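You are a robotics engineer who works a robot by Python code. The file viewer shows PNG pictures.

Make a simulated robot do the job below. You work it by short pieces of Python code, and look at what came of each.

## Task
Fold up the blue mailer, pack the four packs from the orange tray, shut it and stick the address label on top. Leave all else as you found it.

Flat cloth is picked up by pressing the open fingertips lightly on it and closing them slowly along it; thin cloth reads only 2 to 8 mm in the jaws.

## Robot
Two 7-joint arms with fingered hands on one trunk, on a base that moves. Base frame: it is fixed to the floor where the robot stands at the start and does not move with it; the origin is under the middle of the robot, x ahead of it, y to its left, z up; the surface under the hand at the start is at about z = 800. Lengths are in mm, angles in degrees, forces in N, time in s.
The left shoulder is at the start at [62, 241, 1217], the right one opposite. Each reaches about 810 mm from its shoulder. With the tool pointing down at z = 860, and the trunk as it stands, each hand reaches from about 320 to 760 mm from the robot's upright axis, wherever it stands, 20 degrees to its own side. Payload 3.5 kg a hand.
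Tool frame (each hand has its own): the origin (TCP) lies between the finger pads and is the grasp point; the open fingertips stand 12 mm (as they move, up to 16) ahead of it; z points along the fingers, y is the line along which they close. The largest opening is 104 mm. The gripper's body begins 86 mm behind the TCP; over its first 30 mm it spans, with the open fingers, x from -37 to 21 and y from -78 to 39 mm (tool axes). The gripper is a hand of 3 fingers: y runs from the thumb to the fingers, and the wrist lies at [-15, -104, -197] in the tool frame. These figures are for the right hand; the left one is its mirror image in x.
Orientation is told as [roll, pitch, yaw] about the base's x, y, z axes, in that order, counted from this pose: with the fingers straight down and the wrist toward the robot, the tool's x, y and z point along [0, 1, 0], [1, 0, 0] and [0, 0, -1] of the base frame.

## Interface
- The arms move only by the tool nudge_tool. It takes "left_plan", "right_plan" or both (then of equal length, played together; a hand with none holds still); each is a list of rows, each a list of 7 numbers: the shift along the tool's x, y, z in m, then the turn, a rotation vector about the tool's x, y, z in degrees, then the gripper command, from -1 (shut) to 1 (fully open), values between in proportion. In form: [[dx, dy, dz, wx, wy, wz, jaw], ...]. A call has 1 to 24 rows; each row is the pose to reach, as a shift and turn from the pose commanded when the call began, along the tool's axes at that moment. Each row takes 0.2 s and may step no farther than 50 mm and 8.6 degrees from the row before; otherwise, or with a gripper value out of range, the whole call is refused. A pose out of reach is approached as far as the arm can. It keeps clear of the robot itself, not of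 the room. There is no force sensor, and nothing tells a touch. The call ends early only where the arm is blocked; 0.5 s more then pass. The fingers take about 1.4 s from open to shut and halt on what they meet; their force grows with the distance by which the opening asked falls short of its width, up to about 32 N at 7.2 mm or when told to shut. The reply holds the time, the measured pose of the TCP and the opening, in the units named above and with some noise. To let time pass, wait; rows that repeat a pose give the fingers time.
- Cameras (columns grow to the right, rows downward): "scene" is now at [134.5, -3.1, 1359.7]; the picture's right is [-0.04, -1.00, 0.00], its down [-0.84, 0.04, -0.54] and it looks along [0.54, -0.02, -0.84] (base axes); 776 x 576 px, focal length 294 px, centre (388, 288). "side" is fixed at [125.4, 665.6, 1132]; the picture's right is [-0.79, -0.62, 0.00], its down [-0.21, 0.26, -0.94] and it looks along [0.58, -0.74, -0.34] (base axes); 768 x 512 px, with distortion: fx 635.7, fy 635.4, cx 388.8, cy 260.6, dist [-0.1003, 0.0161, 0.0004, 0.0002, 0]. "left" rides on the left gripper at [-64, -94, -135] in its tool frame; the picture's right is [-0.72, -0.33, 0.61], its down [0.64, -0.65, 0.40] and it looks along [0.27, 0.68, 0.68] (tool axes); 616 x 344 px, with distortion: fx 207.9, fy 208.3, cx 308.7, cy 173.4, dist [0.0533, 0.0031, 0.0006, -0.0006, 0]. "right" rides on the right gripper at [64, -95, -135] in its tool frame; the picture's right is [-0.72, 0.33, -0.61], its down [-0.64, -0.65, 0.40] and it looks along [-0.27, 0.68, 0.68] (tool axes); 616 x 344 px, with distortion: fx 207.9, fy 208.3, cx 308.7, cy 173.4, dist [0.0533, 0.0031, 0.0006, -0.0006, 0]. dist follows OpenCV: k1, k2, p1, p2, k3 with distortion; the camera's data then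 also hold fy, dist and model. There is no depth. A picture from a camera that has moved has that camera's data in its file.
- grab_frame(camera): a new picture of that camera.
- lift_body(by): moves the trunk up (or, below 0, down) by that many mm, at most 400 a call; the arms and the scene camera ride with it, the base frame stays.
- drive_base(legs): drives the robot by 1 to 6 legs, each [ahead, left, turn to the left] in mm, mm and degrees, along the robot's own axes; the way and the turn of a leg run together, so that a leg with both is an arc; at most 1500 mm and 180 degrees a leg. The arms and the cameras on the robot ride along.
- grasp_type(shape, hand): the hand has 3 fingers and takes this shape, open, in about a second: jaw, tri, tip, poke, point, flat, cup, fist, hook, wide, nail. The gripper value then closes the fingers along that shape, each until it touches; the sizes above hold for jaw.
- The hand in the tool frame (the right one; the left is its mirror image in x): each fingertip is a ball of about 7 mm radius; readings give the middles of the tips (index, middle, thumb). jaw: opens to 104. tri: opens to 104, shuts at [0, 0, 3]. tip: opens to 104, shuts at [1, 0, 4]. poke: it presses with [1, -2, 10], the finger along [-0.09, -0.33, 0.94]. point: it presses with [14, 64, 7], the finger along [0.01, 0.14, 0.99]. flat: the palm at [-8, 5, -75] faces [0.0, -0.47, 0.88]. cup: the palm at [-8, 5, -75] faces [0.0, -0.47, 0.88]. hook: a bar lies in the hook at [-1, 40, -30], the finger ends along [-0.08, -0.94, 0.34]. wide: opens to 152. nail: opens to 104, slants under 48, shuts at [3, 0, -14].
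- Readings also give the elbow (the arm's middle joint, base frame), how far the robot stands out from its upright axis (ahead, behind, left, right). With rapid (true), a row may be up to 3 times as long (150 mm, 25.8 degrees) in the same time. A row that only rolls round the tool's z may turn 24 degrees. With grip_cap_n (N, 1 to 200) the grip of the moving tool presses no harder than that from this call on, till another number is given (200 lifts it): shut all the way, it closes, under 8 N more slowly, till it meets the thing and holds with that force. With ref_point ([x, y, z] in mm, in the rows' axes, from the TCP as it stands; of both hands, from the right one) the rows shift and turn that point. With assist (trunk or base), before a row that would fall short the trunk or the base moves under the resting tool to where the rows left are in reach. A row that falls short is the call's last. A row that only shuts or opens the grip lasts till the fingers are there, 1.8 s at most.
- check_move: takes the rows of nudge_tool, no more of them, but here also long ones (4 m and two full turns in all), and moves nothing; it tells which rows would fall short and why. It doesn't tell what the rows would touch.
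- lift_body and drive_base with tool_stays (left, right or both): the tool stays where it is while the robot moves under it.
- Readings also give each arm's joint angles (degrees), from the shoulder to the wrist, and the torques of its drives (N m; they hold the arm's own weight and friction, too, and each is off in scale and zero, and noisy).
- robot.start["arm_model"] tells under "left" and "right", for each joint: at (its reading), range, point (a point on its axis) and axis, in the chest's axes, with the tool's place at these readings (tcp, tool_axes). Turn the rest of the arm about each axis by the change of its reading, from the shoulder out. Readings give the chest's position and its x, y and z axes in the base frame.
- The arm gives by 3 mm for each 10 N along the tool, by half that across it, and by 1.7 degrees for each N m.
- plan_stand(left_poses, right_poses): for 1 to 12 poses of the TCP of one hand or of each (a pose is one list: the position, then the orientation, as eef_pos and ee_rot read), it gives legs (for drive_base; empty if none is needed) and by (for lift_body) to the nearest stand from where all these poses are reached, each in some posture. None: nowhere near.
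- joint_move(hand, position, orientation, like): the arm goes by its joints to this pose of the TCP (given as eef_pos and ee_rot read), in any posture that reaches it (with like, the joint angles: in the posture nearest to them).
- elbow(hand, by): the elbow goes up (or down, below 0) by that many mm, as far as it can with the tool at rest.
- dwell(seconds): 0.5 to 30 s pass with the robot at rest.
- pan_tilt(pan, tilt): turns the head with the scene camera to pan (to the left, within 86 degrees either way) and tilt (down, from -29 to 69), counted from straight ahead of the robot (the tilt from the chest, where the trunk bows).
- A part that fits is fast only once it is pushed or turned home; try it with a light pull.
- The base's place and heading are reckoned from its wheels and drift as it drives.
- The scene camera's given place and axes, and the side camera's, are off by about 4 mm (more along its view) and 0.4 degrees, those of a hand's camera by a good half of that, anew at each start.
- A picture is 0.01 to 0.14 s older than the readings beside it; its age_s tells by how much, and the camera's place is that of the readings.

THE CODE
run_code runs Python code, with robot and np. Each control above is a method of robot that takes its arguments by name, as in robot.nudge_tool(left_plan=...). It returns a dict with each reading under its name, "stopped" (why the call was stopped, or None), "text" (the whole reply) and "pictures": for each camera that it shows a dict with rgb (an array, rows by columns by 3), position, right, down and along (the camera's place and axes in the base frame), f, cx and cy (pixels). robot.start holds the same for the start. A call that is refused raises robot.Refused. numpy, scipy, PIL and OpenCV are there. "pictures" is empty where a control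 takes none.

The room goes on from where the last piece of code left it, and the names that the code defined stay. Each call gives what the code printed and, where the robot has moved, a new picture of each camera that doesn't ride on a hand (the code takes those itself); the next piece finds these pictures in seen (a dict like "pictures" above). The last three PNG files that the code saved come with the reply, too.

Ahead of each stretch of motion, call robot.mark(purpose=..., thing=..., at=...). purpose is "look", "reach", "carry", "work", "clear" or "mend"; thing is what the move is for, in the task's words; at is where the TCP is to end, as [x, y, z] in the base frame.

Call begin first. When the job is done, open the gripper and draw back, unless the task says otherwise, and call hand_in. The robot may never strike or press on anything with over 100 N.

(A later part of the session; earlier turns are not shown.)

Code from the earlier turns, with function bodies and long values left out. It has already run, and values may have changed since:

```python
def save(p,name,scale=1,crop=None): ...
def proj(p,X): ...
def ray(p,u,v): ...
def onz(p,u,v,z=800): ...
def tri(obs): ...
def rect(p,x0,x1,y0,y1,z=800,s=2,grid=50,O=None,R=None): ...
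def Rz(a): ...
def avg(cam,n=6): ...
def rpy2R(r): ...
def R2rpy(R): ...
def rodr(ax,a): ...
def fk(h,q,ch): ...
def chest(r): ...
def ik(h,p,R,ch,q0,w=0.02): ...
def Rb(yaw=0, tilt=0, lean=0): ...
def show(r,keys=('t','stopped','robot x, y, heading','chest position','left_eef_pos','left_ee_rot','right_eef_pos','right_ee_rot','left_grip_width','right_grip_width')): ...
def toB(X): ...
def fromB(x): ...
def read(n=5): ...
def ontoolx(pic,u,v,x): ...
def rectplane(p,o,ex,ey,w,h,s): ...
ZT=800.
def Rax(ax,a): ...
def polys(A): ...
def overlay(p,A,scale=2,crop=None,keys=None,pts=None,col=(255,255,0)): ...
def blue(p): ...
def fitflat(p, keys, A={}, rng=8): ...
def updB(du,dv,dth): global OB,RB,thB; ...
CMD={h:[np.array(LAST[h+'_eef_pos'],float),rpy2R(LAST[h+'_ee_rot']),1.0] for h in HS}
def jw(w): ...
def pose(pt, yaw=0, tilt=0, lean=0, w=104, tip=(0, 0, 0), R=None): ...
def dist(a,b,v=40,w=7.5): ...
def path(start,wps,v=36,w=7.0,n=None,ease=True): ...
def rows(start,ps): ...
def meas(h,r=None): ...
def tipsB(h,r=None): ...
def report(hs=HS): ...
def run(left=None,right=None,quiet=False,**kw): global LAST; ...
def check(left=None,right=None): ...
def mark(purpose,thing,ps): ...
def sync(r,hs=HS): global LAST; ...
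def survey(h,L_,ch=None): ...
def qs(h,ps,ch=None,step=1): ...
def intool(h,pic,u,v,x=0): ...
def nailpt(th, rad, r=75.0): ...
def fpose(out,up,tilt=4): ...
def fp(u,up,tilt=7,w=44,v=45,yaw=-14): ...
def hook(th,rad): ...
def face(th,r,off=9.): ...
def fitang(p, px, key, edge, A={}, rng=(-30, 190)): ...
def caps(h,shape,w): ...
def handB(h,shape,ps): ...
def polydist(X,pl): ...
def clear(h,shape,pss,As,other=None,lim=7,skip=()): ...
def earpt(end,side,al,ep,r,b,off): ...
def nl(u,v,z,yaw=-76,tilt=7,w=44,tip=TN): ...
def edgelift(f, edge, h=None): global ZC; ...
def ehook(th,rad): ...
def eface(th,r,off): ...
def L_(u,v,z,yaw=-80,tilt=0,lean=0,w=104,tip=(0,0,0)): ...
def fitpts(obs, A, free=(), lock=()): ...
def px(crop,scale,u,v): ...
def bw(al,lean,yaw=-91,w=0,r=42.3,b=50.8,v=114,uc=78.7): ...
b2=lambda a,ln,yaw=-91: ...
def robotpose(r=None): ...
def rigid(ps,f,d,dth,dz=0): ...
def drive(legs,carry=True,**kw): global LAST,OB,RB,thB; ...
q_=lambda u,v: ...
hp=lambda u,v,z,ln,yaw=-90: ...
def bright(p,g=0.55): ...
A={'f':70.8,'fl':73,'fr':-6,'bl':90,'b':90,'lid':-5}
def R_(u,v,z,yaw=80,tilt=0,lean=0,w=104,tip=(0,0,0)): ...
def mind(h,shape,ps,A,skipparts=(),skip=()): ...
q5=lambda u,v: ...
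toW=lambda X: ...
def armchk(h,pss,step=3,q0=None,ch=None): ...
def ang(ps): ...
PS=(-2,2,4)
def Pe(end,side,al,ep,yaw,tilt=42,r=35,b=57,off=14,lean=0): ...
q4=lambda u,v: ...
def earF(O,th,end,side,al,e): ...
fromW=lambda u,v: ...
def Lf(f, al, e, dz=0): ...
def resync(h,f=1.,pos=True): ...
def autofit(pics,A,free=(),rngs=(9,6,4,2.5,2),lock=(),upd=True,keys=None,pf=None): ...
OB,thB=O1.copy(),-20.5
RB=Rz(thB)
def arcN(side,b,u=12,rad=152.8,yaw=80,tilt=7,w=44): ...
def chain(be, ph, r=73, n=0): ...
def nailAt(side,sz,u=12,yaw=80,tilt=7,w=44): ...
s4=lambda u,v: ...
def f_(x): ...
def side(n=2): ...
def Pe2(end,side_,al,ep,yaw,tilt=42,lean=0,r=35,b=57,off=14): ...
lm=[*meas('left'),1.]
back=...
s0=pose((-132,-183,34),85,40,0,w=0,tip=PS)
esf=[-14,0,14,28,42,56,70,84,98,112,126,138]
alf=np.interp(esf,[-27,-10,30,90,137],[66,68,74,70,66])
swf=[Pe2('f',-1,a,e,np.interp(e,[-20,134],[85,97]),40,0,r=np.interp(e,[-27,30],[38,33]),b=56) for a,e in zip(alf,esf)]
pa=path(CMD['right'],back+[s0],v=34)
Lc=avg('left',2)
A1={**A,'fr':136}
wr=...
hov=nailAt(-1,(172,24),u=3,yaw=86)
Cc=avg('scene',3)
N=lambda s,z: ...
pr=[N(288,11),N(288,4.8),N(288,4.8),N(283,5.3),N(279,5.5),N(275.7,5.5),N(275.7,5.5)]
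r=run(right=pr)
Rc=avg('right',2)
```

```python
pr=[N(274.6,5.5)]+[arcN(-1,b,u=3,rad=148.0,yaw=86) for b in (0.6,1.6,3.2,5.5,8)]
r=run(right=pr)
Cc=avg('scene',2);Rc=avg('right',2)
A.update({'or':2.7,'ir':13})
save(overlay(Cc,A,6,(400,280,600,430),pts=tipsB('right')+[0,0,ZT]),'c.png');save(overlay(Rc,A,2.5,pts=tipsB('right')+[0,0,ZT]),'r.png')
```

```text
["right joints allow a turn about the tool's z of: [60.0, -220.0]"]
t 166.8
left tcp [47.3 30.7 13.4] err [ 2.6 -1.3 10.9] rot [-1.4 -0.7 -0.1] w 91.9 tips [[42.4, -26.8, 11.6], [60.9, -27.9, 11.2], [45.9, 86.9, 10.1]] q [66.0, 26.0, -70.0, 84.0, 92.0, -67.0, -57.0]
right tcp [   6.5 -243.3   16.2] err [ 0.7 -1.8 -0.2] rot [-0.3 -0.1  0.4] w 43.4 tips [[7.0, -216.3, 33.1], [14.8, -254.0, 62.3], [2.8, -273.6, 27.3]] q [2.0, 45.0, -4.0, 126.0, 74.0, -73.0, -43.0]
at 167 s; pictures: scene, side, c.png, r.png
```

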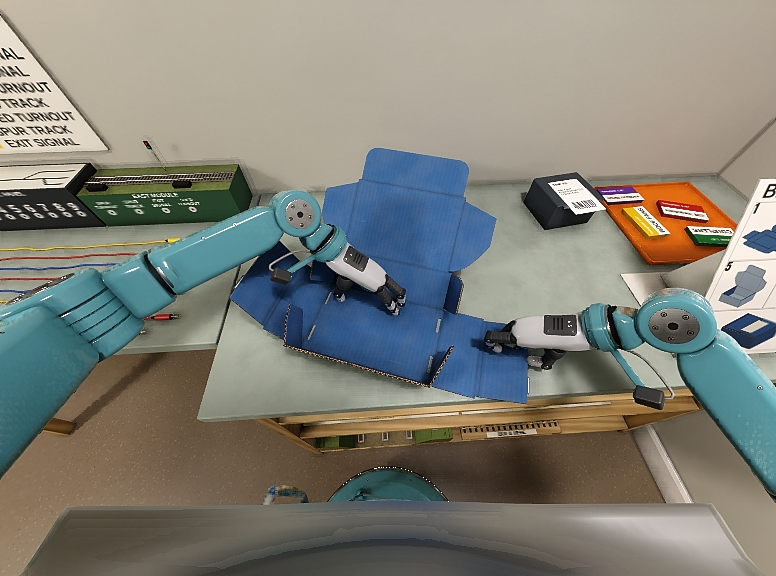

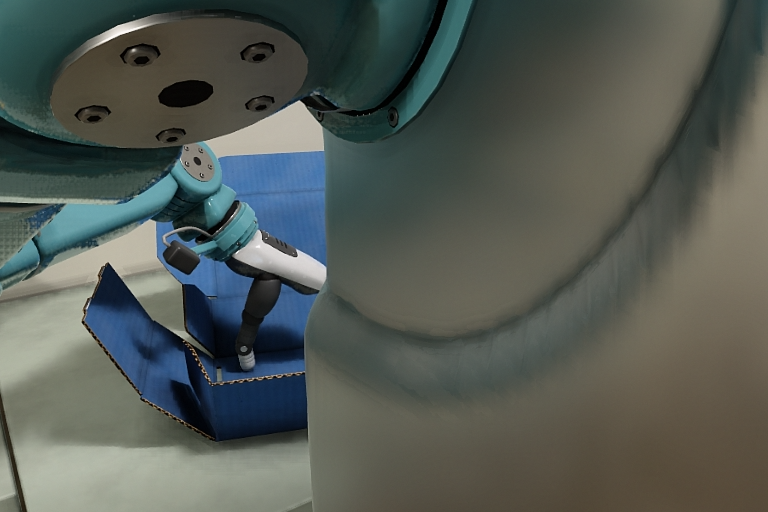

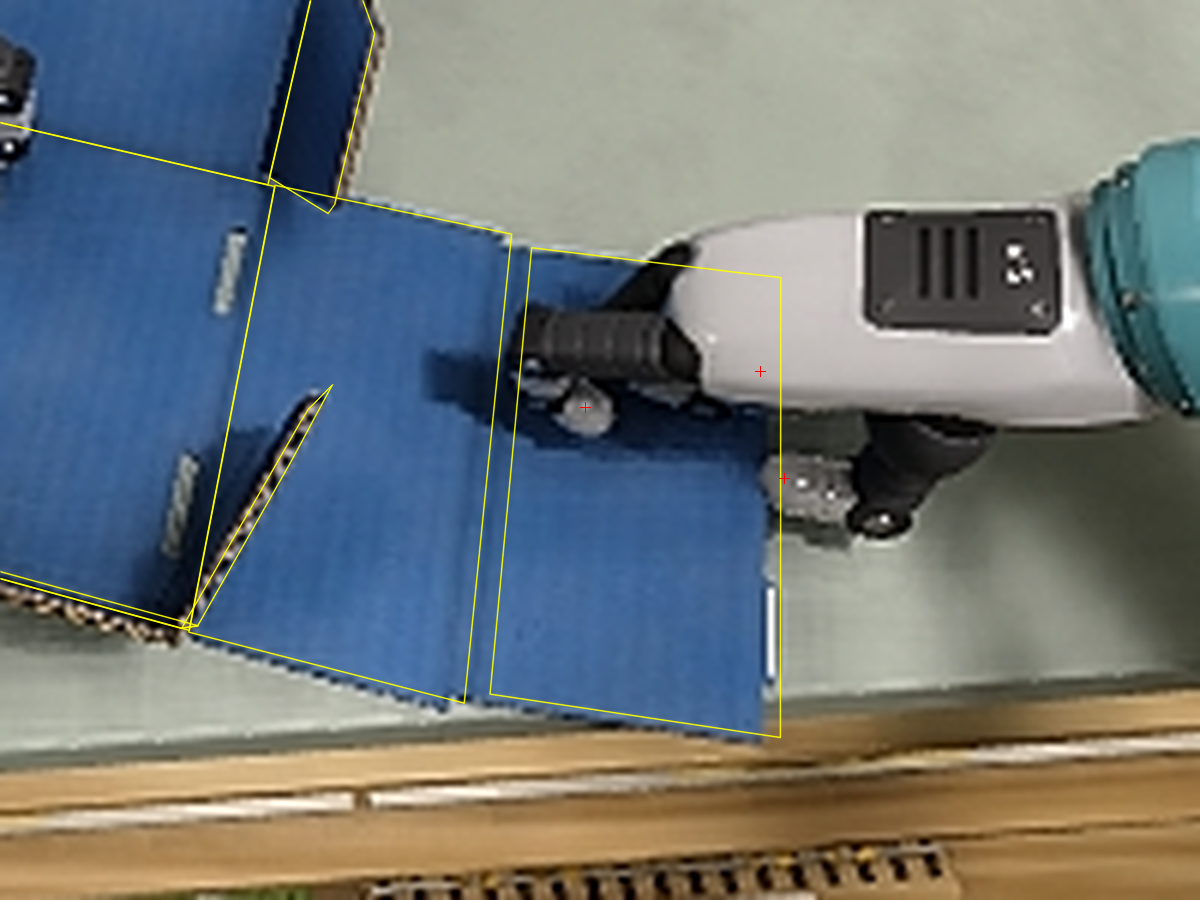

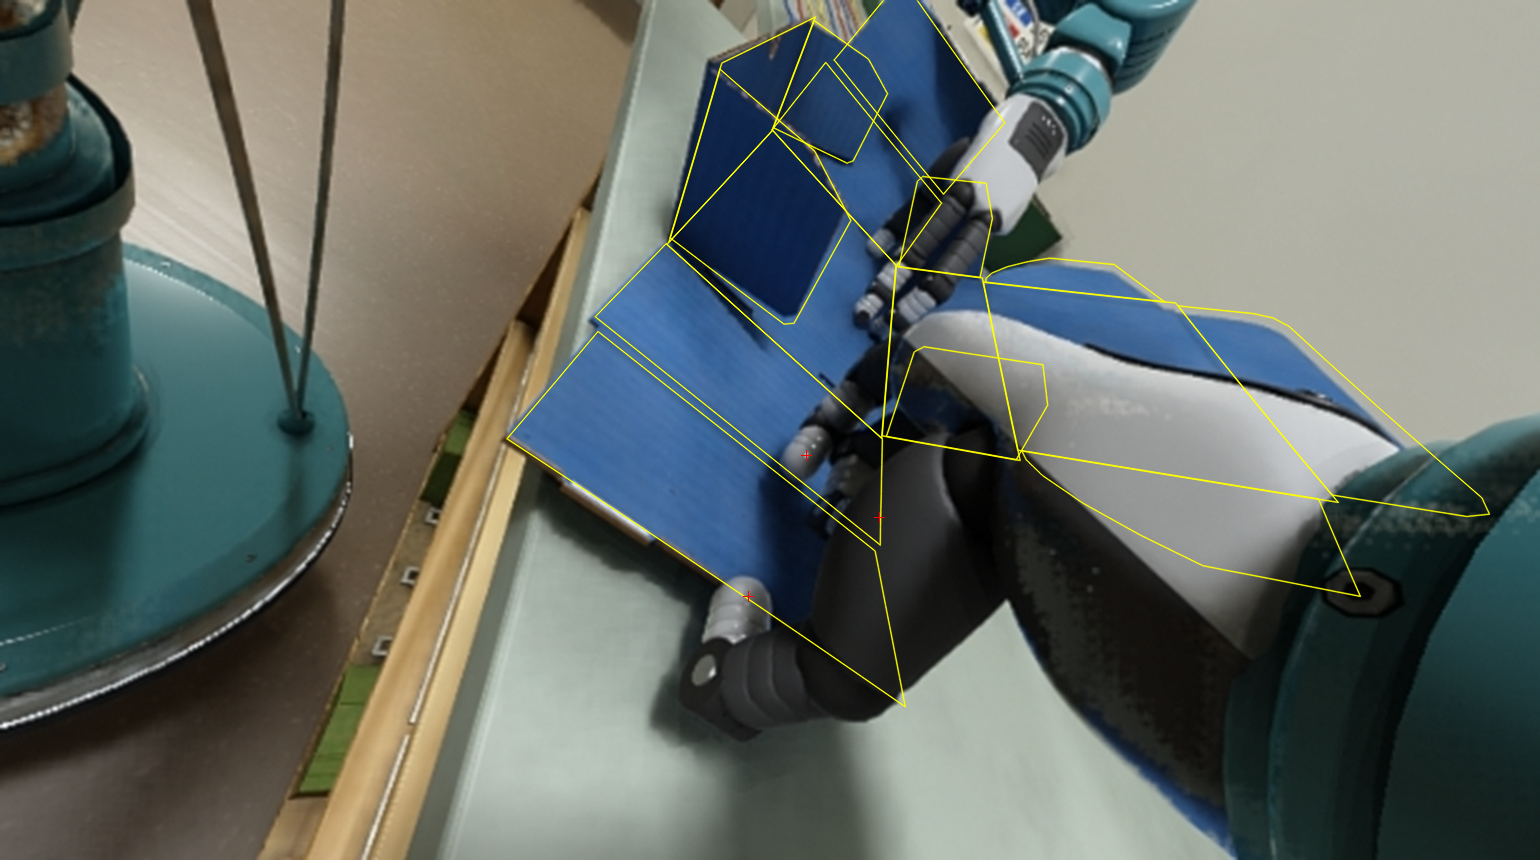

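```python
autofit(Cc,A,('or','ir','b'),rngs=(4,3,2),keys=('lid','tuck','dl','dr','ir','or'))
tb=tipsB('right')[2];off=np.array([-tb[1]-120.3,tb[2]])-chain(A['or'],A['ir']);print(off)
kb=[(5,15,-1.8),(9,19,-1.6),(15,24,-1.3),(22,28,-1),(30,32,-1),(38,36,-1),(47,39,-1)]
o2=np.array([4.5,4.5])
pr=[nailAt(-1,chain(b,f)+off*(1-i/6)+o2*(i/6)+[d,0],u=3,yaw=86) for i,(b,f,d) in enumerate(kb)]
kf=[(55,40,73,8,87,7),(65,41,68,9,88,8),(76,42,65,9,90,9),(88,42,63,9,92,10),(99,42,62,9,94,11),(110,42,62,9,96,12),(119,42,62,9,97,12)]
pr+=[nailAt(-1,chain(b,f,r_,n),u=3,yaw=y,tilt=t) for b,f,r_,n,y,t in kf]
As=[{**A,'or':k[0],'ir':k[1],'fr':max(72,k[0]+15),'br':max(73,k[0]+15)} for k in kb+kf]
cl=CMD['left']
def narrow(w): return [cl[0]+cl[1]@[0,-(104-w)/2*.9,0],cl[1],jw(w)]
pl=[cl]*7+[narrow(w) for w in (95,85,75,65,56,52,52)]
plm=[[p[0]+[0,0,10],p[1],p[2]] for p in pl]
clear('right','nail',pr,As,other=('left','jaw',plm),lim=4,skip=('ir',));print('holder');clear('left','jaw',plm,As,skip=('floor',),lim=8)
armchk('right',pr,4);print([round(dist(a,b,49,8.5),2) for a,b in zip([CMD['right']]+pr[:-1],pr)])
```

```text
auto [ 0.5  4.2 -0.9] {'or': 4.1, 'ir': 10.9, 'b': 38.0} n 145 med 0.21
B [526.5 251.7   0. ] -36.74
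[4.01204539 0.3578234 ]
13 other:middle-palm 14
holder
0 table:middletip 2
1 table:middletip 2
2 table:middletip 2
3 table:middletip 2
4 table:middletip 2
5 table:middletip 2
6 table:middletip 2
7 table:middletip 2
8 table:middletip 2
9 table:indextip 2
10 table:indextip 2
11 table:indextip 2
12 table:indextip 2
13 table:indextip 2
0 [  2.  44.  -4. 128.  73. -73. -40.] 0.0 0.0 elbowW [-413. -281.  942.] wristW [-167. -165. 1007.] board 168
4 [ 20.  42. -11. 135.  73. -83. -22.] 0.0 0.0 elbowW [-344. -270.  942.] wristW [-154. -122. 1084.] board 199
8 [ 37.  29. -25. 131.  65. -90. -11.] 0.0 0.0 elbowW [-264. -206.  934.] wristW [-127.  -43. 1115.] board 172
12 [ 42.  15. -37. 116.  58. -82. -20.] 0.0 0.0 elbowW [-236. -135.  923.] wristW [ -86.   44. 1078.] board 203
13 [ 42.  13. -39. 112.  57. -80. -22.] 0.0 0.0 elbowW [-236. -123.  921.] wristW [ -79.   60. 1064.] board 212
[np.float64(0.18), np.float64(0.34), np.float64(0.47), np.float64(0.49), np.float64(0.54), np.float64(0.54), np.float64(0.56), np.float64(0.34), np.float64(0.51), np.float64(0.57), np.float64(0.59), np.float64(0.54), np.float64(0.54), np.float64(0.45)]
at 167 s; pictures: none, as the robot has not moved
```

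```python
mark('work','blue mailer: right side flap',pr)
r=run(left=pl,right=pr)
Cc=avg('scene',2);Rc=avg('right',2);Lc=avg('left',2)
save(overlay(Cc,As[-1],5,(260,220,520,420),pts=tipsB('right')+[0,0,ZT]),'c.png');save(overlay(Rc,As[-1],2),'r.png');save(overlay(Lc,As[-1],2),'l.png')
```

```text
["left joints allow a turn about the tool's z of: [120.0, -80.0]", "right joints allow a turn about the tool's z of: [90.0, -170.0]"]
t 170.8
left tcp [46.5 49.3 13.9] err [ 3.7 -2.5 11.4] rot [-0.3 -0.3 -0.1] w 51.8 tips [[41.2, 15.3, 10.7], [59.4, 16.6, 10.5], [43.7, 80.6, 11.5]] q [67.0, 28.0, -69.0, 84.0, 93.0, -69.0, -59.0]
right tcp [-1.3 10.4 92.4] err [-0.9  0.3 -0.7] rot [-0.3  0.3  0.3] w 43.3 tips [[-5.6, 35.4, 111.5], [9.8, -2.4, 137.4], [2.1, -22.0, 100.5]] q [42.0, 13.0, -40.0, 112.0, 57.0, -80.0, -22.0]
at 171 s; pictures: scene, side, c.png, r.png, l.png
```

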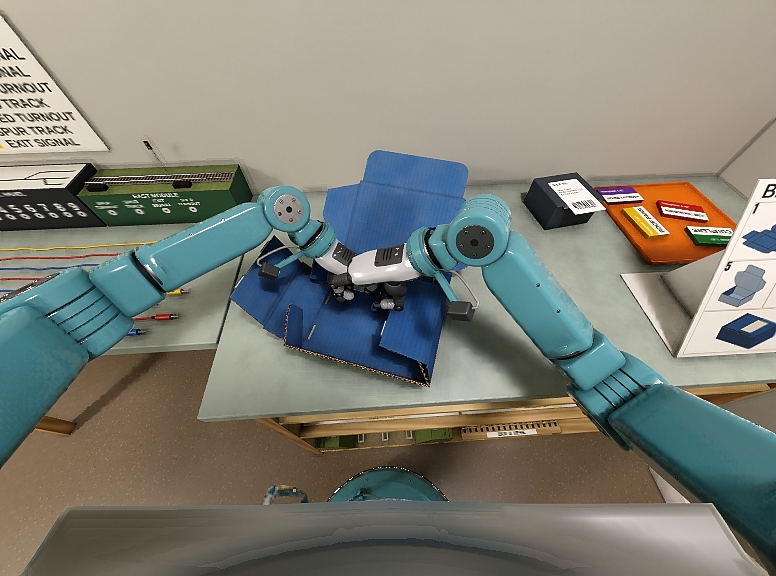

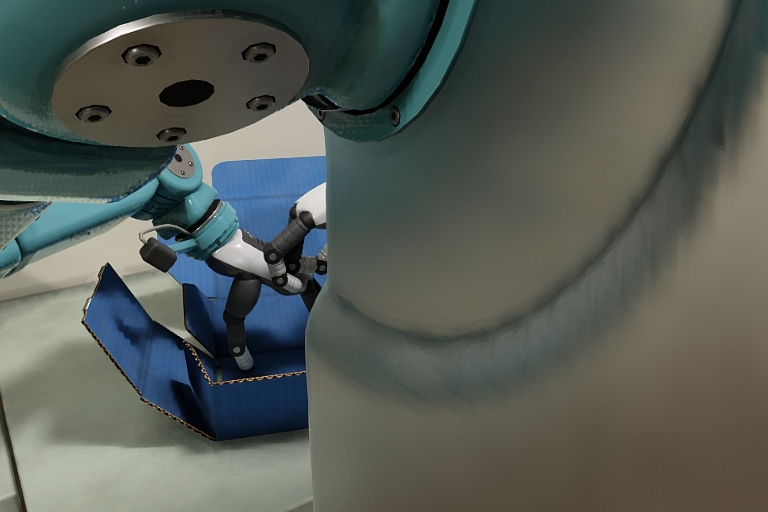

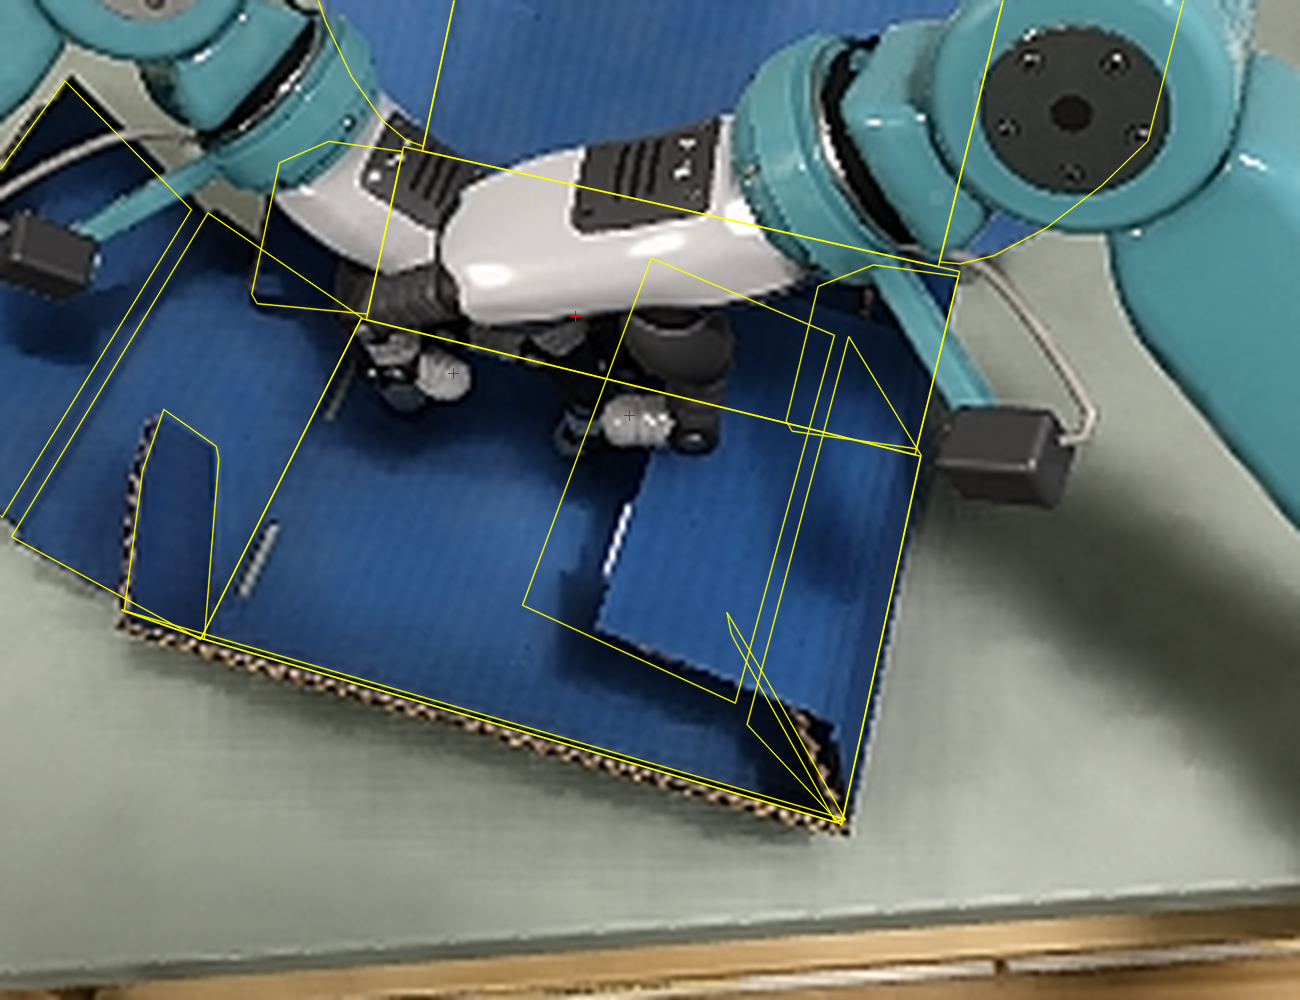

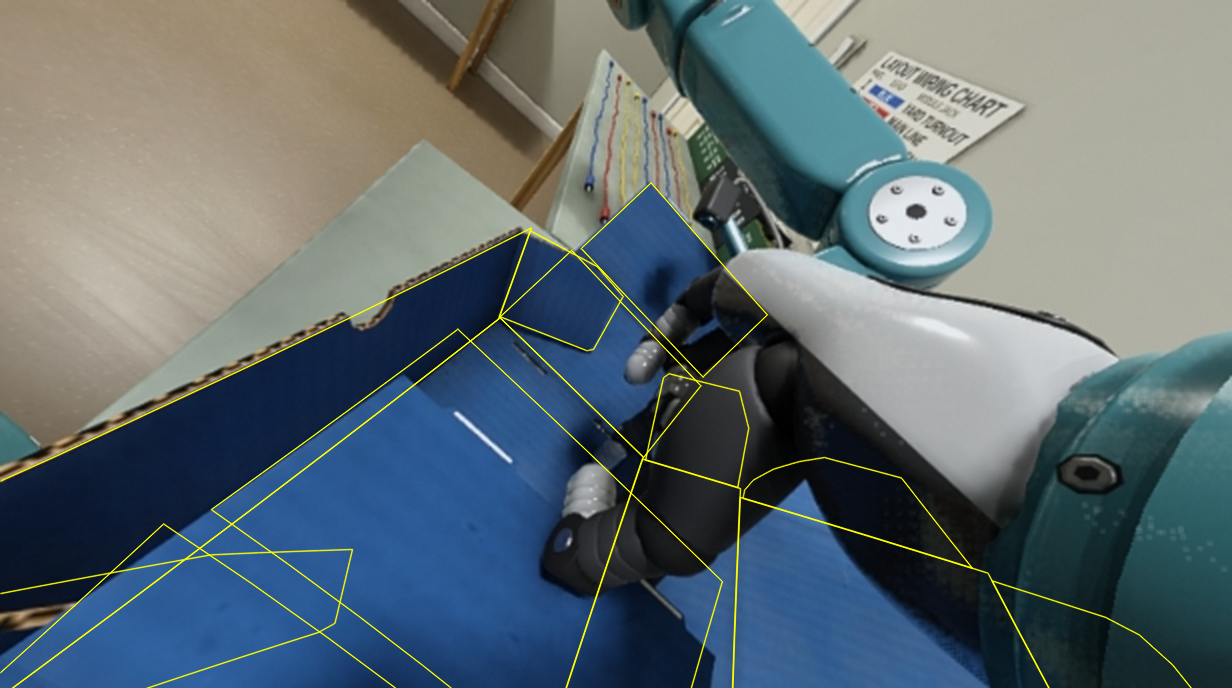

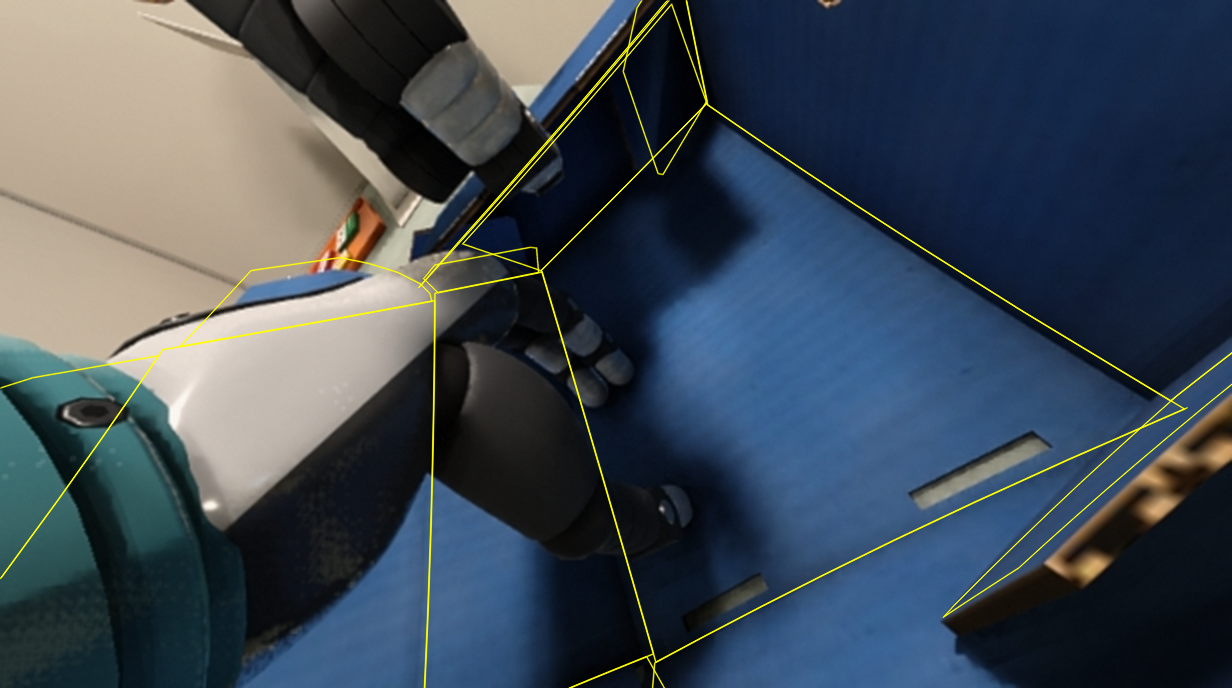

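```python
kb2=[(100,58,74,10,95,11),(88,53,74,10,92,10),(76,47,74,10,90,9),(64,41,74,9,88,8),(55,35,74,9,86,7)]
pr=[nailAt(-1,chain(b,f,r_,n),u=3,yaw=y,tilt=t) for b,f,r_,n,y,t in kb2]
pr+=[nailAt(-1,(72,158),u=10,yaw=84,tilt=6),nailAt(-1,(62,184),u=35,yaw=82,tilt=3,w=62),nailAt(-1,(58,190),u=60,yaw=80,tilt=0,w=80)]
print([round(dist(a,b,49,8.5),2) for a,b in zip([CMD['right']]+pr[:-1],pr)])
mark('clear','blue mailer: right side flap',pr)
r=run(right=pr,quiet=True)
r=robot.grasp_type(shape='jaw',hand='right');LAST=r;CMD['right'][2]=1.0;report()
Cc=avg('scene',3);Rc=avg('right',2);Lc=avg('left',2)
A.update({'or':47,'ir':30})
autofit(Cc,A,('b','or','ir','f'),rngs=(6,4,3,2),keys=('lid','tuck','dl','dr','ir','or','f'))
save(overlay(Cc,A,4,(200,120,560,420)),'c.png');save(overlay(Rc,A,2),'r.png');save(overlay(Lc,A,2),'l.png')
```

```text
[np.float64(0.47), np.float64(0.74), np.float64(0.79), np.float64(0.78), np.float64(0.66), np.float64(0.47), np.float64(0.75), np.float64(0.54)]
["right joints allow a turn about the tool's z of: [150.0, -180.0]"]
left tcp [47.1 49.2 14.9] err [ 4.4 -2.6 12.4] rot [-0.1 -0.6 -0.2] w 49.2 tips [[42.7, 15.9, 10.8], [59.2, 20.3, 10.9], [46.0, 82.2, 11.5]] q [67.0, 28.0, -69.0, 84.0, 92.0, -69.0, -59.0]
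right tcp [  66.  -147.9  176.2] err [0.1 0.6 1.2] rot [-0.4  0.3  0.2] w 96.6 tips [[69.5, -91.1, 173.0], [85.6, -98.2, 170.3], [56.4, -206.4, 174.3]] q [51.0, 32.0, -25.0, 122.0, 70.0, -99.0, -5.0]
auto [-0.9  0.1  0.1] {'b': 35.3, 'or': 49.4, 'ir': 25.9, 'f': 71.3} n 188 med 0.27
B [525.8 252.4   0. ] -36.68
at 175 s; pictures: scene, side, c.png, r.png, l.png
```

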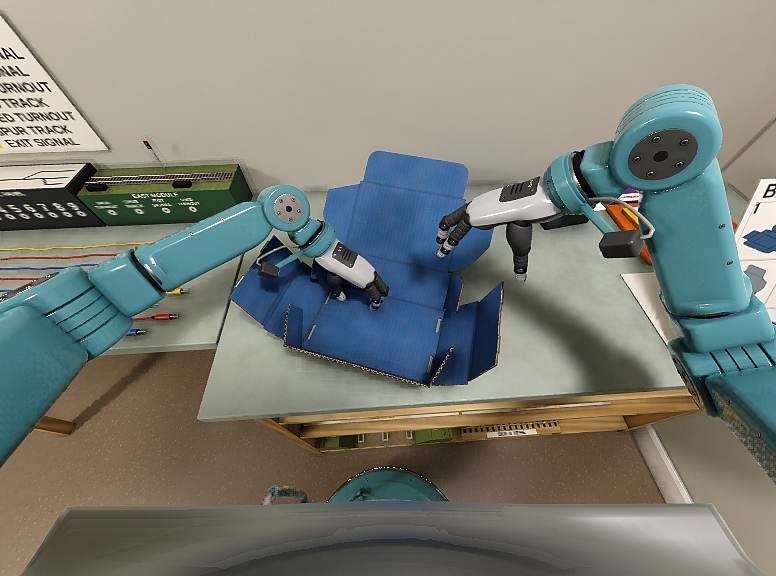

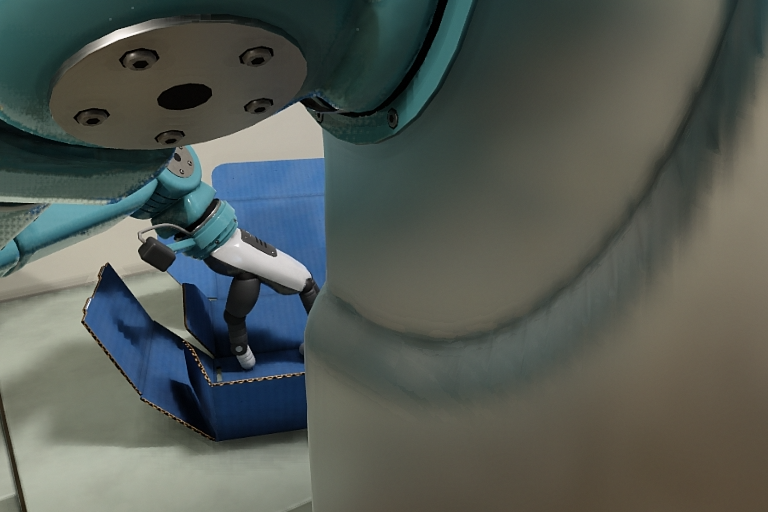

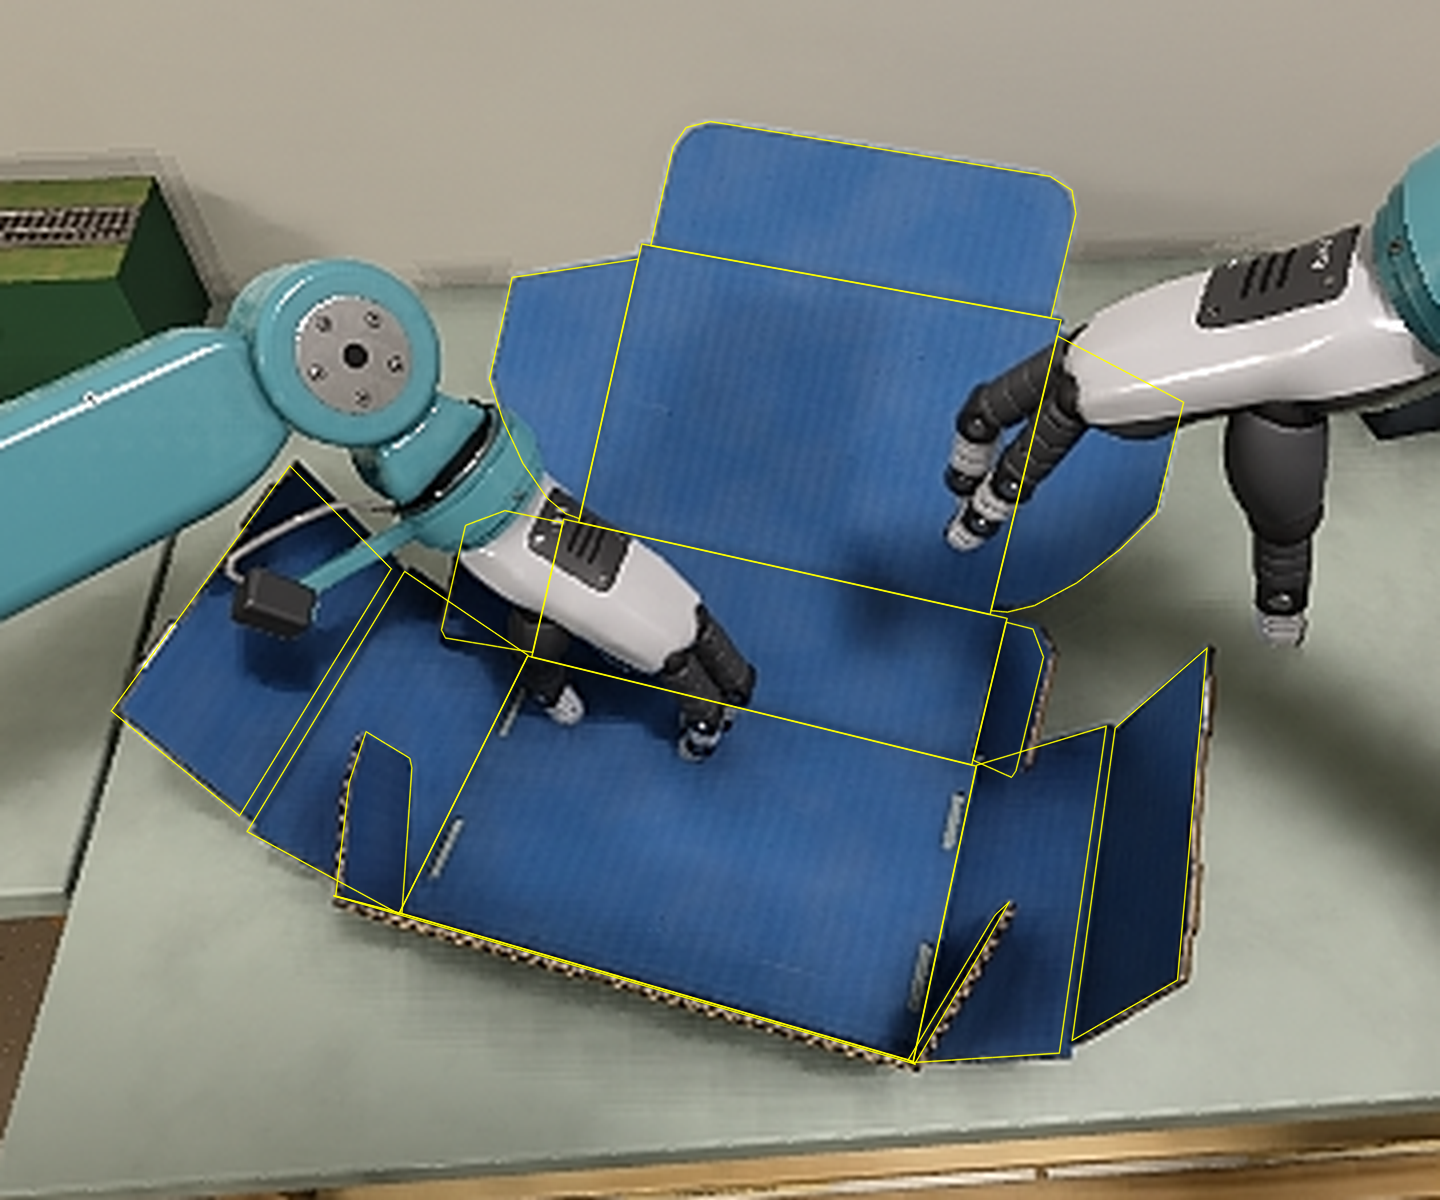

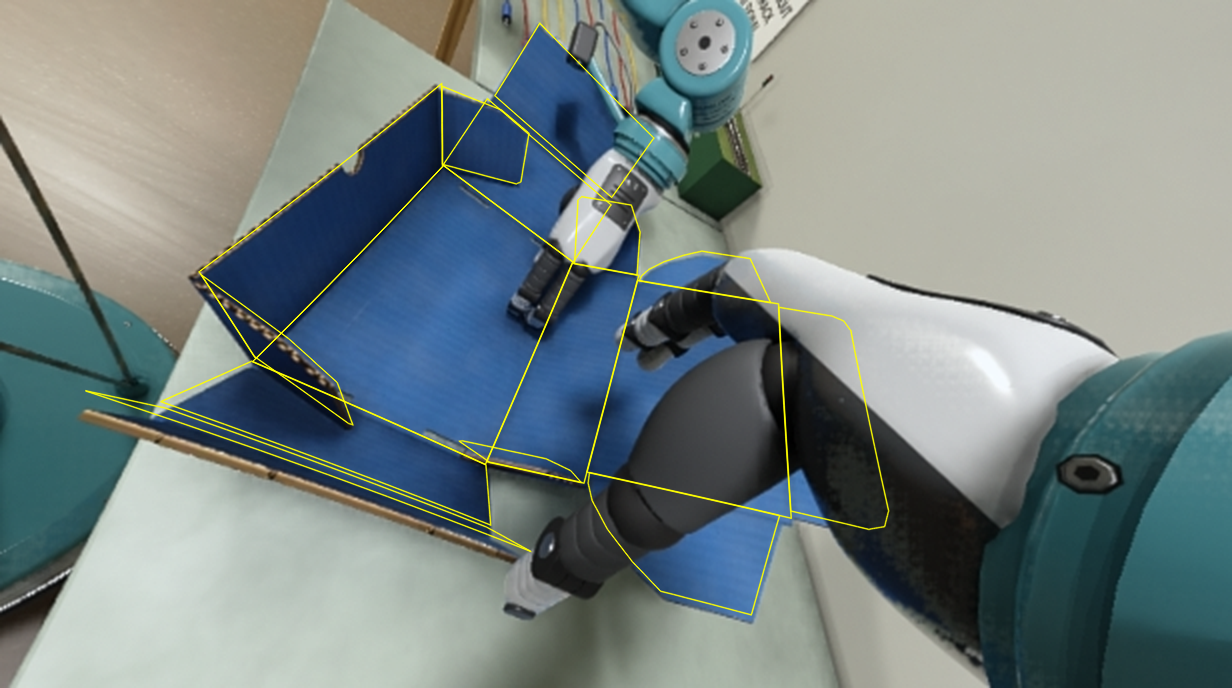

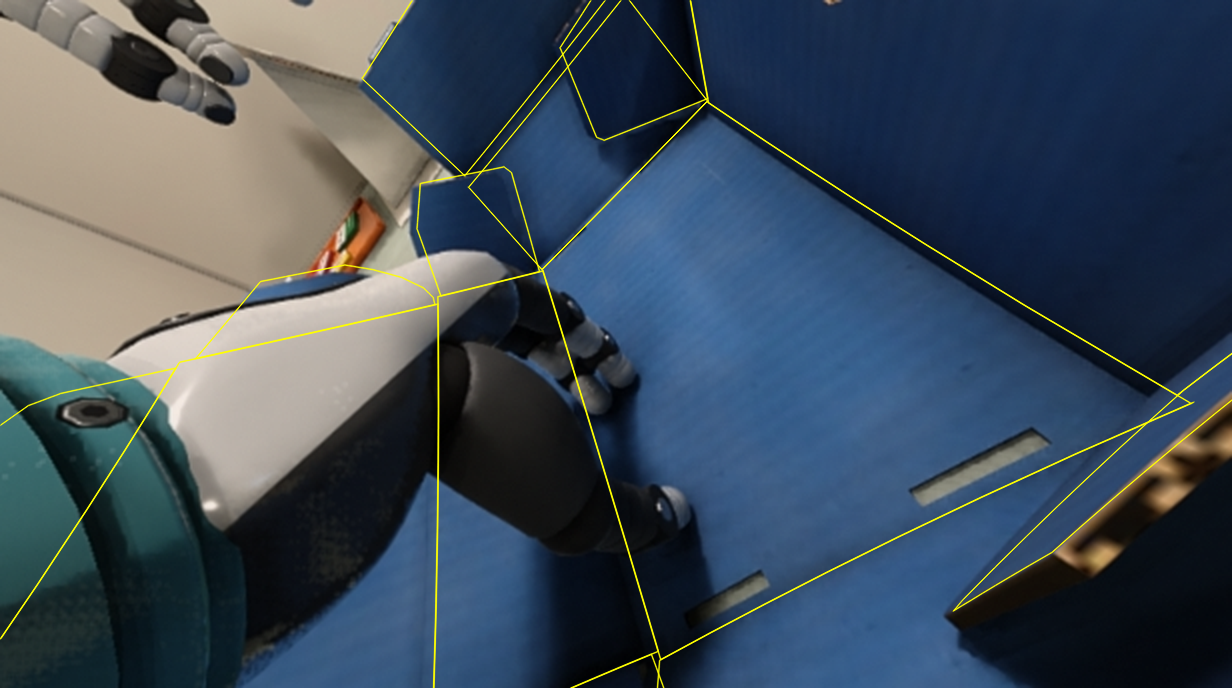

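```python
A.update({'or':48,'ir':26,'br':74,'fr':70,'b':35.3,'f':70})
def tipsW(w,h='left',shape='jaw'):
    pts,nm=caps(h,shape,w);return pts[0,:3],pts[24,:3],pts[48,:3]
for w in (0,9,20,40,60,80,104): print(w,[t.round(1).tolist() for t in tipsW(w)])
PT_=np.array([-2,0,3.5])
def earhold(al,e,w=0,back=0,r=38,b=52,ln=-25,dz=0):
    o,E=earF(OB,thB,'b',-1,al,e);o9,E9=earF(OB,thB,'b',-1,89,90)
    R=E@E9.T@RB@Rb(90,0,ln);p=o+E@[r,-b,0]-R@PT_-R[:,2]*back+[0,0,dz]
    return [p,R,jw(w)]
resync('right',.8)
g0=earhold(35.3,74,38)
pr=path(CMD['right'],[earhold(35.3,74,46,back=70),earhold(35.3,74,38,back=32),g0],v=26)
lm=[*meas('left'),jw(52)]
print(len(pr),ang(g0),toB(g0[0]).round(1));clear('right','jaw',pr,A,other=('left','jaw',lm));armchk('right',pr,3)
up=[(35.3,74),(42,82),(51,91),(60,98),(70,98),(80,98),(88.5,98)]
print('up');clear('right','jaw',[earhold(a,e) for a,e in up],[{**A,'b':a,'br':e} for a,e in up],skip=('br',));armchk('right',[earhold(a,e) for a,e in up],2)
def grip2(side,F,T,u=0,yaw=90,lean=0):
    # hand pose with the finger balls at F and the thumb ball at T, both (s,z) from the outer crease
    h='left' if side>0 else 'right';F=np.array(F,float);T=np.array(T,float);D=np.linalg.norm(F-T)
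    ws=np.linspace(0,104,53);ds=[np.linalg.norm(((tipsW(w,h)[0]+tipsW(w,h)[1])/2-tipsW(w,h)[2])[1:]) for w in ws];w=float(np.interp(D,ds,ws))
    i,m,t=tipsW(w,h);f=(i+m)/2;d=f-t
    tau=np.degrees(np.arctan2(F[1]-T[1],T[0]-F[0])+np.arctan2(d[2],d[1]))
    return pose((u,side*(120.3+F[0]),F[1]),-side*yaw,tau,lean,w=w,tip=(0,f[1],f[2])),tau,w
def fingAt(side,F,tau,w,u=0,yaw=90):
    i,m,t=tipsW(w,'left' if side>0 else 'right');f=(i+m)/2
    return pose((u,side*(120.3+F[0]),F[1]),-side*yaw,tau,0,w=w,tip=(0,f[1],f[2]))
kA=[(40,24,22),(40,24,9),(50,30,9),(60,36,9),(70,43,9),(80,52,9)]
pA=[fingAt(1,chain(b,f,58,n),38,62) for b,f,n in kA]
print('A');clear('left','jaw',pA,[{**A,'ol':b,'il':f,'b':60,'bl':max(71,b+10),'fl':max(72,b+10)} for b,f,n in kA]);armchk('left',pA,2)
```

```text
0 [[-6.0, 7.0, 4.0], [11.0, 7.0, 4.0], [-0.0, -8.0, 3.0]]
9 [[-6.0, 11.5, 3.9], [11.1, 11.5, 3.9], [-0.0, -12.5, 3.0]]
20 [[-6.0, 17.0, 3.8], [11.2, 17.0, 3.7], [-0.0, -18.0, 2.9]]
40 [[-6.0, 27.0, 3.6], [11.3, 27.0, 3.4], [-0.0, -28.0, 2.8]]
60 [[-6.0, 37.0, 3.4], [11.5, 37.0, 3.0], [-0.0, -38.0, 2.7]]
80 [[-6.0, 46.6, 3.2], [11.5, 46.8, 3.3], [-0.0, -47.6, 2.4]]
104 [[-6.0, 58.0, 3.0], [11.5, 58.5, 3.6], [-0.0, -59.0, 2.0]]
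10 [99.4 13.  27.6] [  78.1 -133.3  868.2]
9 or:thumbtip 3
0 [ 52.  31. -24. 118.  73. -99.  -9.] 0.0 0.0 elbowW [-216. -219.  985.] wristW [ -64.  -75. 1171.] board 151
3 [  55.   26.  -22.   92.   86. -101.  -28.] 0.0 0.0 elbowW [-199. -196.  987.] wristW [  27. -112. 1129.] board 152
6 [  56.   21.  -22.   71.   92. -106.  -43.] 0.0 0.0 elbowW [-187. -172.  986.] wristW [  78. -124. 1060.] board 146
9 [  48.   21.  -23.   77.   90. -101.  -45.] 0.0 0.0 elbowW [-217. -172.  954.] wristW [  50. -107. 1008.] board 154
up
0 [  47.   20.  -21.   77.   88. -103.  -45.] 0.0 0.0 elbowW [-217. -166.  950.] wristW [  50. -107. 1008.] board 157
2 [ 41.  22. -26. 104.  68. -96. -24.] 0.0 0.0 elbowW [-242. -176.  933.] wristW [ -25.  -50. 1057.] board 178
4 [ 34.  25. -33. 124.  45. -91. -15.] 0.0 0.0 elbowW [-275. -183.  916.] wristW [-112.   -7. 1060.] board 187
6 [ 25.  28. -42. 135.  20. -82. -16.] 0.0 0.0 elbowW [-320. -195.  900.] wristW [-188.   16. 1029.] board 204
A
0 il:middle 5
1 il:middle -8
2 il:middle -3
3 il:indextip 1
4 il:indextip 1
5 il:indextip 1
0 [  64.   36.  -44.   37.  125. -111. -107.] 0.0 0.0 elbowW [-193.  572. 1030.] wristW [ 72. 634. 969.] board 809
2 [  58.   41.  -42.   56.  129. -102.  -96.] 0.0 0.0 elbowW [-216.  591. 1019.] wristW [ 62. 599. 992.] board 809
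4 [ 54.  42. -41.  73. 130. -92. -87.] 0.0 0.0 elbowW [-230.  595. 1008.] wristW [  45.  542. 1007.] board 809
5 [ 52.  41. -42.  78. 129. -86. -85.] 0.0 0.0 elbowW [-232.  591.  999.] wristW [  36.  511. 1003.] board 801
at 175 s; pictures: none, as the robot has not moved
```

```python
LN=-16
g0=earhold(35.3,74,34,ln=LN)
pr=path(CMD['right'],[earhold(35.3,74,44,back=62,ln=LN,dz=14),earhold(35.3,74,34,back=28,ln=LN),g0],v=28)
print(len(pr),ang(g0));clear('right','jaw',pr,A,other=('left','jaw',lm));armchk('right',pr,3)
up=[(35.3,74),(42,80),(51,87),(60,93),(70,94),(80,94),(88.5,94)]
pu=[earhold(a,e,ln=LN) for a,e in up]
print('up');clear('right','jaw',pu,[{**A,'b':a,'br':e} for a,e in up],skip=('br',));armchk('right',pu,2)
check(right=pr+pu)
def fingAt(side,F,tau,w,u=0,yaw=90,lean=0):
    i,m,t=tipsW(w,'left' if side>0 else 'right');f=(i+m)/2
    return pose((u,side*(120.3+F[0]),F[1]),0,0,0,w=w,tip=(0,f[1],f[2]),R=Rax([0,1,0],-lean)@Rb(-side*yaw,tau,0))
kA=[(40,24,30),(40,24,15),(50,30,12),(60,36,10),(70,43,9),(80,52,9)]
pA=[fingAt(1,chain(b,f,58,n),t,62,u=-3,yaw=y,lean=14) for (b,f,n),t,y in zip(kA,(34,35,36,37,38,38),(76,76,78,80,82,84))]
print('A');clear('left','jaw',pA,[{**A,'ol':b,'il':f,'b':60,'bl':max(71,b+10),'fl':max(72,b+10)} for b,f,n in kA]);armchk('left',pA,1)
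```

```text
11 [99.4 13.  36.6]
10 or:thumbtip 4
0 [ 52.  31. -24. 118.  73. -99.  -8.] 0.0 0.0 elbowW [-215. -218.  985.] wristW [ -63.  -74. 1171.] board 151
3 [  57.   25.  -23.   90.   85. -102.  -25.] 0.0 0.0 elbowW [-191. -192.  993.] wristW [  34. -107. 1136.] board 154
6 [  62.   19.  -23.   63.   93. -110.  -40.] 0.0 0.0 elbowW [-169. -159. 1005.] wristW [ 101. -121. 1069.] board 151
9 [  54.   18.  -24.   63.   92. -107.  -45.] 0.0 0.0 elbowW [-191. -155.  973.] wristW [  84. -110. 1000.] board 157
10 [  52.   18.  -24.   65.   92. -106.  -45.] 0.0 0.0 elbowW [-198. -155.  965.] wristW [  76. -106.  990.] board 159
up
0 [  51.   17.  -21.   65.   89. -108.  -45.] 0.0 0.0 elbowW [-199. -148.  961.] wristW [  76. -106.  990.] board 163
2 [  43.   20.  -23.   94.   76. -100.  -28.] 0.0 0.0 elbowW [-233. -166.  937.] wristW [   7.  -67. 1041.] board 178
4 [ 35.  23. -28. 117.  56. -93. -20.] 0.0 0.0 elbowW [-270. -179.  917.] wristW [ -80.  -29. 1057.] board 187
6 [ 26.  27. -34. 131.  35. -84. -21.] 0.0 0.0 elbowW [-314. -193.  902.] wristW [-157.   -6. 1038.] board 202
right 18 ['every row is in reach']
A
1 il:middle -1
2 il:middle 2
3 il:indextip 0
4 il:indextip -1
5 il:indextip -1
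0 [  43.   51.  -32.   67.  132.  -87. -108.] 0.0 0.0 elbowW [-280.  633. 1006.] wristW [ -4. 655. 969.] board 809
1 [  42.   51.  -31.   71.  133.  -85. -106.] 0.0 0.0 elbowW [-284.  634. 1004.] wristW [ -6. 644. 971.] board 809
2 [  42.   51.  -31.   77.  134.  -82. -102.] 0.0 0.0 elbowW [-284.  635. 1005.] wristW [ -5. 617. 989.] board 809
3 [ 42.  50. -32.  83. 133. -80. -99.] 0.0 0.0 elbowW [-282.  631. 1002.] wristW [ -5. 588. 999.] board 809
4 [ 43.  48. -34.  86. 132. -78. -97.] 0.0 0.0 elbowW [-277.  624.  997.] wristW [  -5.  557. 1001.] board 809
5 [ 43.  46. -36.  89. 129. -75. -95.] 0.0 0.0 elbowW [-271.  615.  989.] wristW [ -6. 524. 998.] board 809
at 175 s; pictures: scene, side
```

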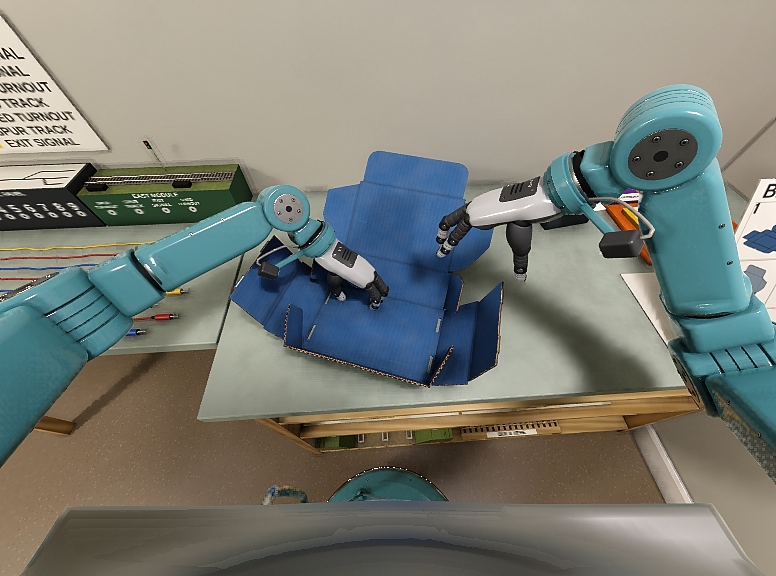

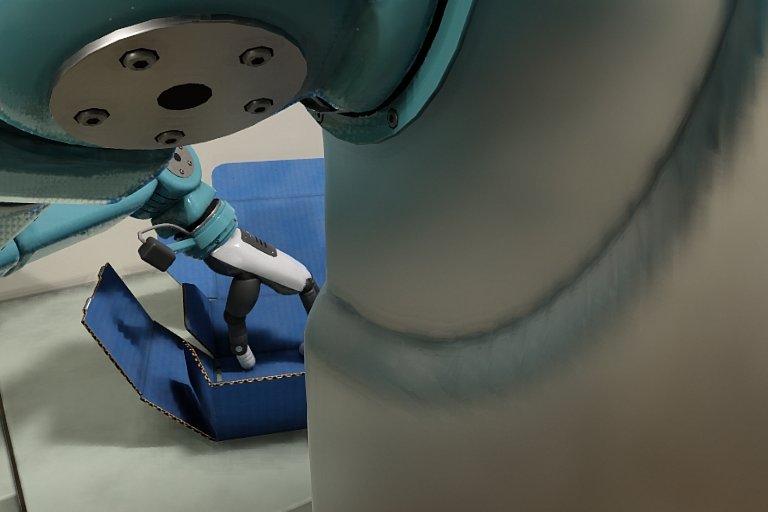

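```python
mark('reach','blue mailer: back-right ear',pr)
r=run(right=pr)
Cc=avg('scene',2);Rc=avg('right',2);Lc=avg('left',2)
save(overlay(Cc,A,6,(380,220,560,380),pts=tipsB('right')+[0,0,ZT]),'c.png');save(overlay(Rc,A,2.5),'r.png');save(overlay(Lc,A,4,(120,0,380,200),pts=tipsB('right')+[0,0,ZT]),'l.png')
```

```text
["right joints allow a turn about the tool's z of: [200.0, -30.0]"]
t 177.6
left tcp [48.2 48.7 14.7] err [ 4.5 -2.9 12.2] rot [-0.2 -0.4 -0.3] w 51.2 tips [[43.8, 15.3, 10.7], [60.6, 15.6, 11.0], [46.6, 81.6, 11.4]] q [67.0, 28.0, -69.0, 84.0, 93.0, -69.0, -59.0]
right tcp [  80.1 -132.3   66.9] err [ 1.3  0.8 -1.3] rot [ 0.  -0.1 -0.2] w 34.6 tips [[69.7, -111.2, 72.3], [83.3, -106.2, 63.3], [81.6, -155.4, 59.7]] q [54.0, 23.0, -34.0, 65.0, 100.0, -101.0, -46.0]
at 178 s; pictures: scene, side, c.png, r.png, l.png
```

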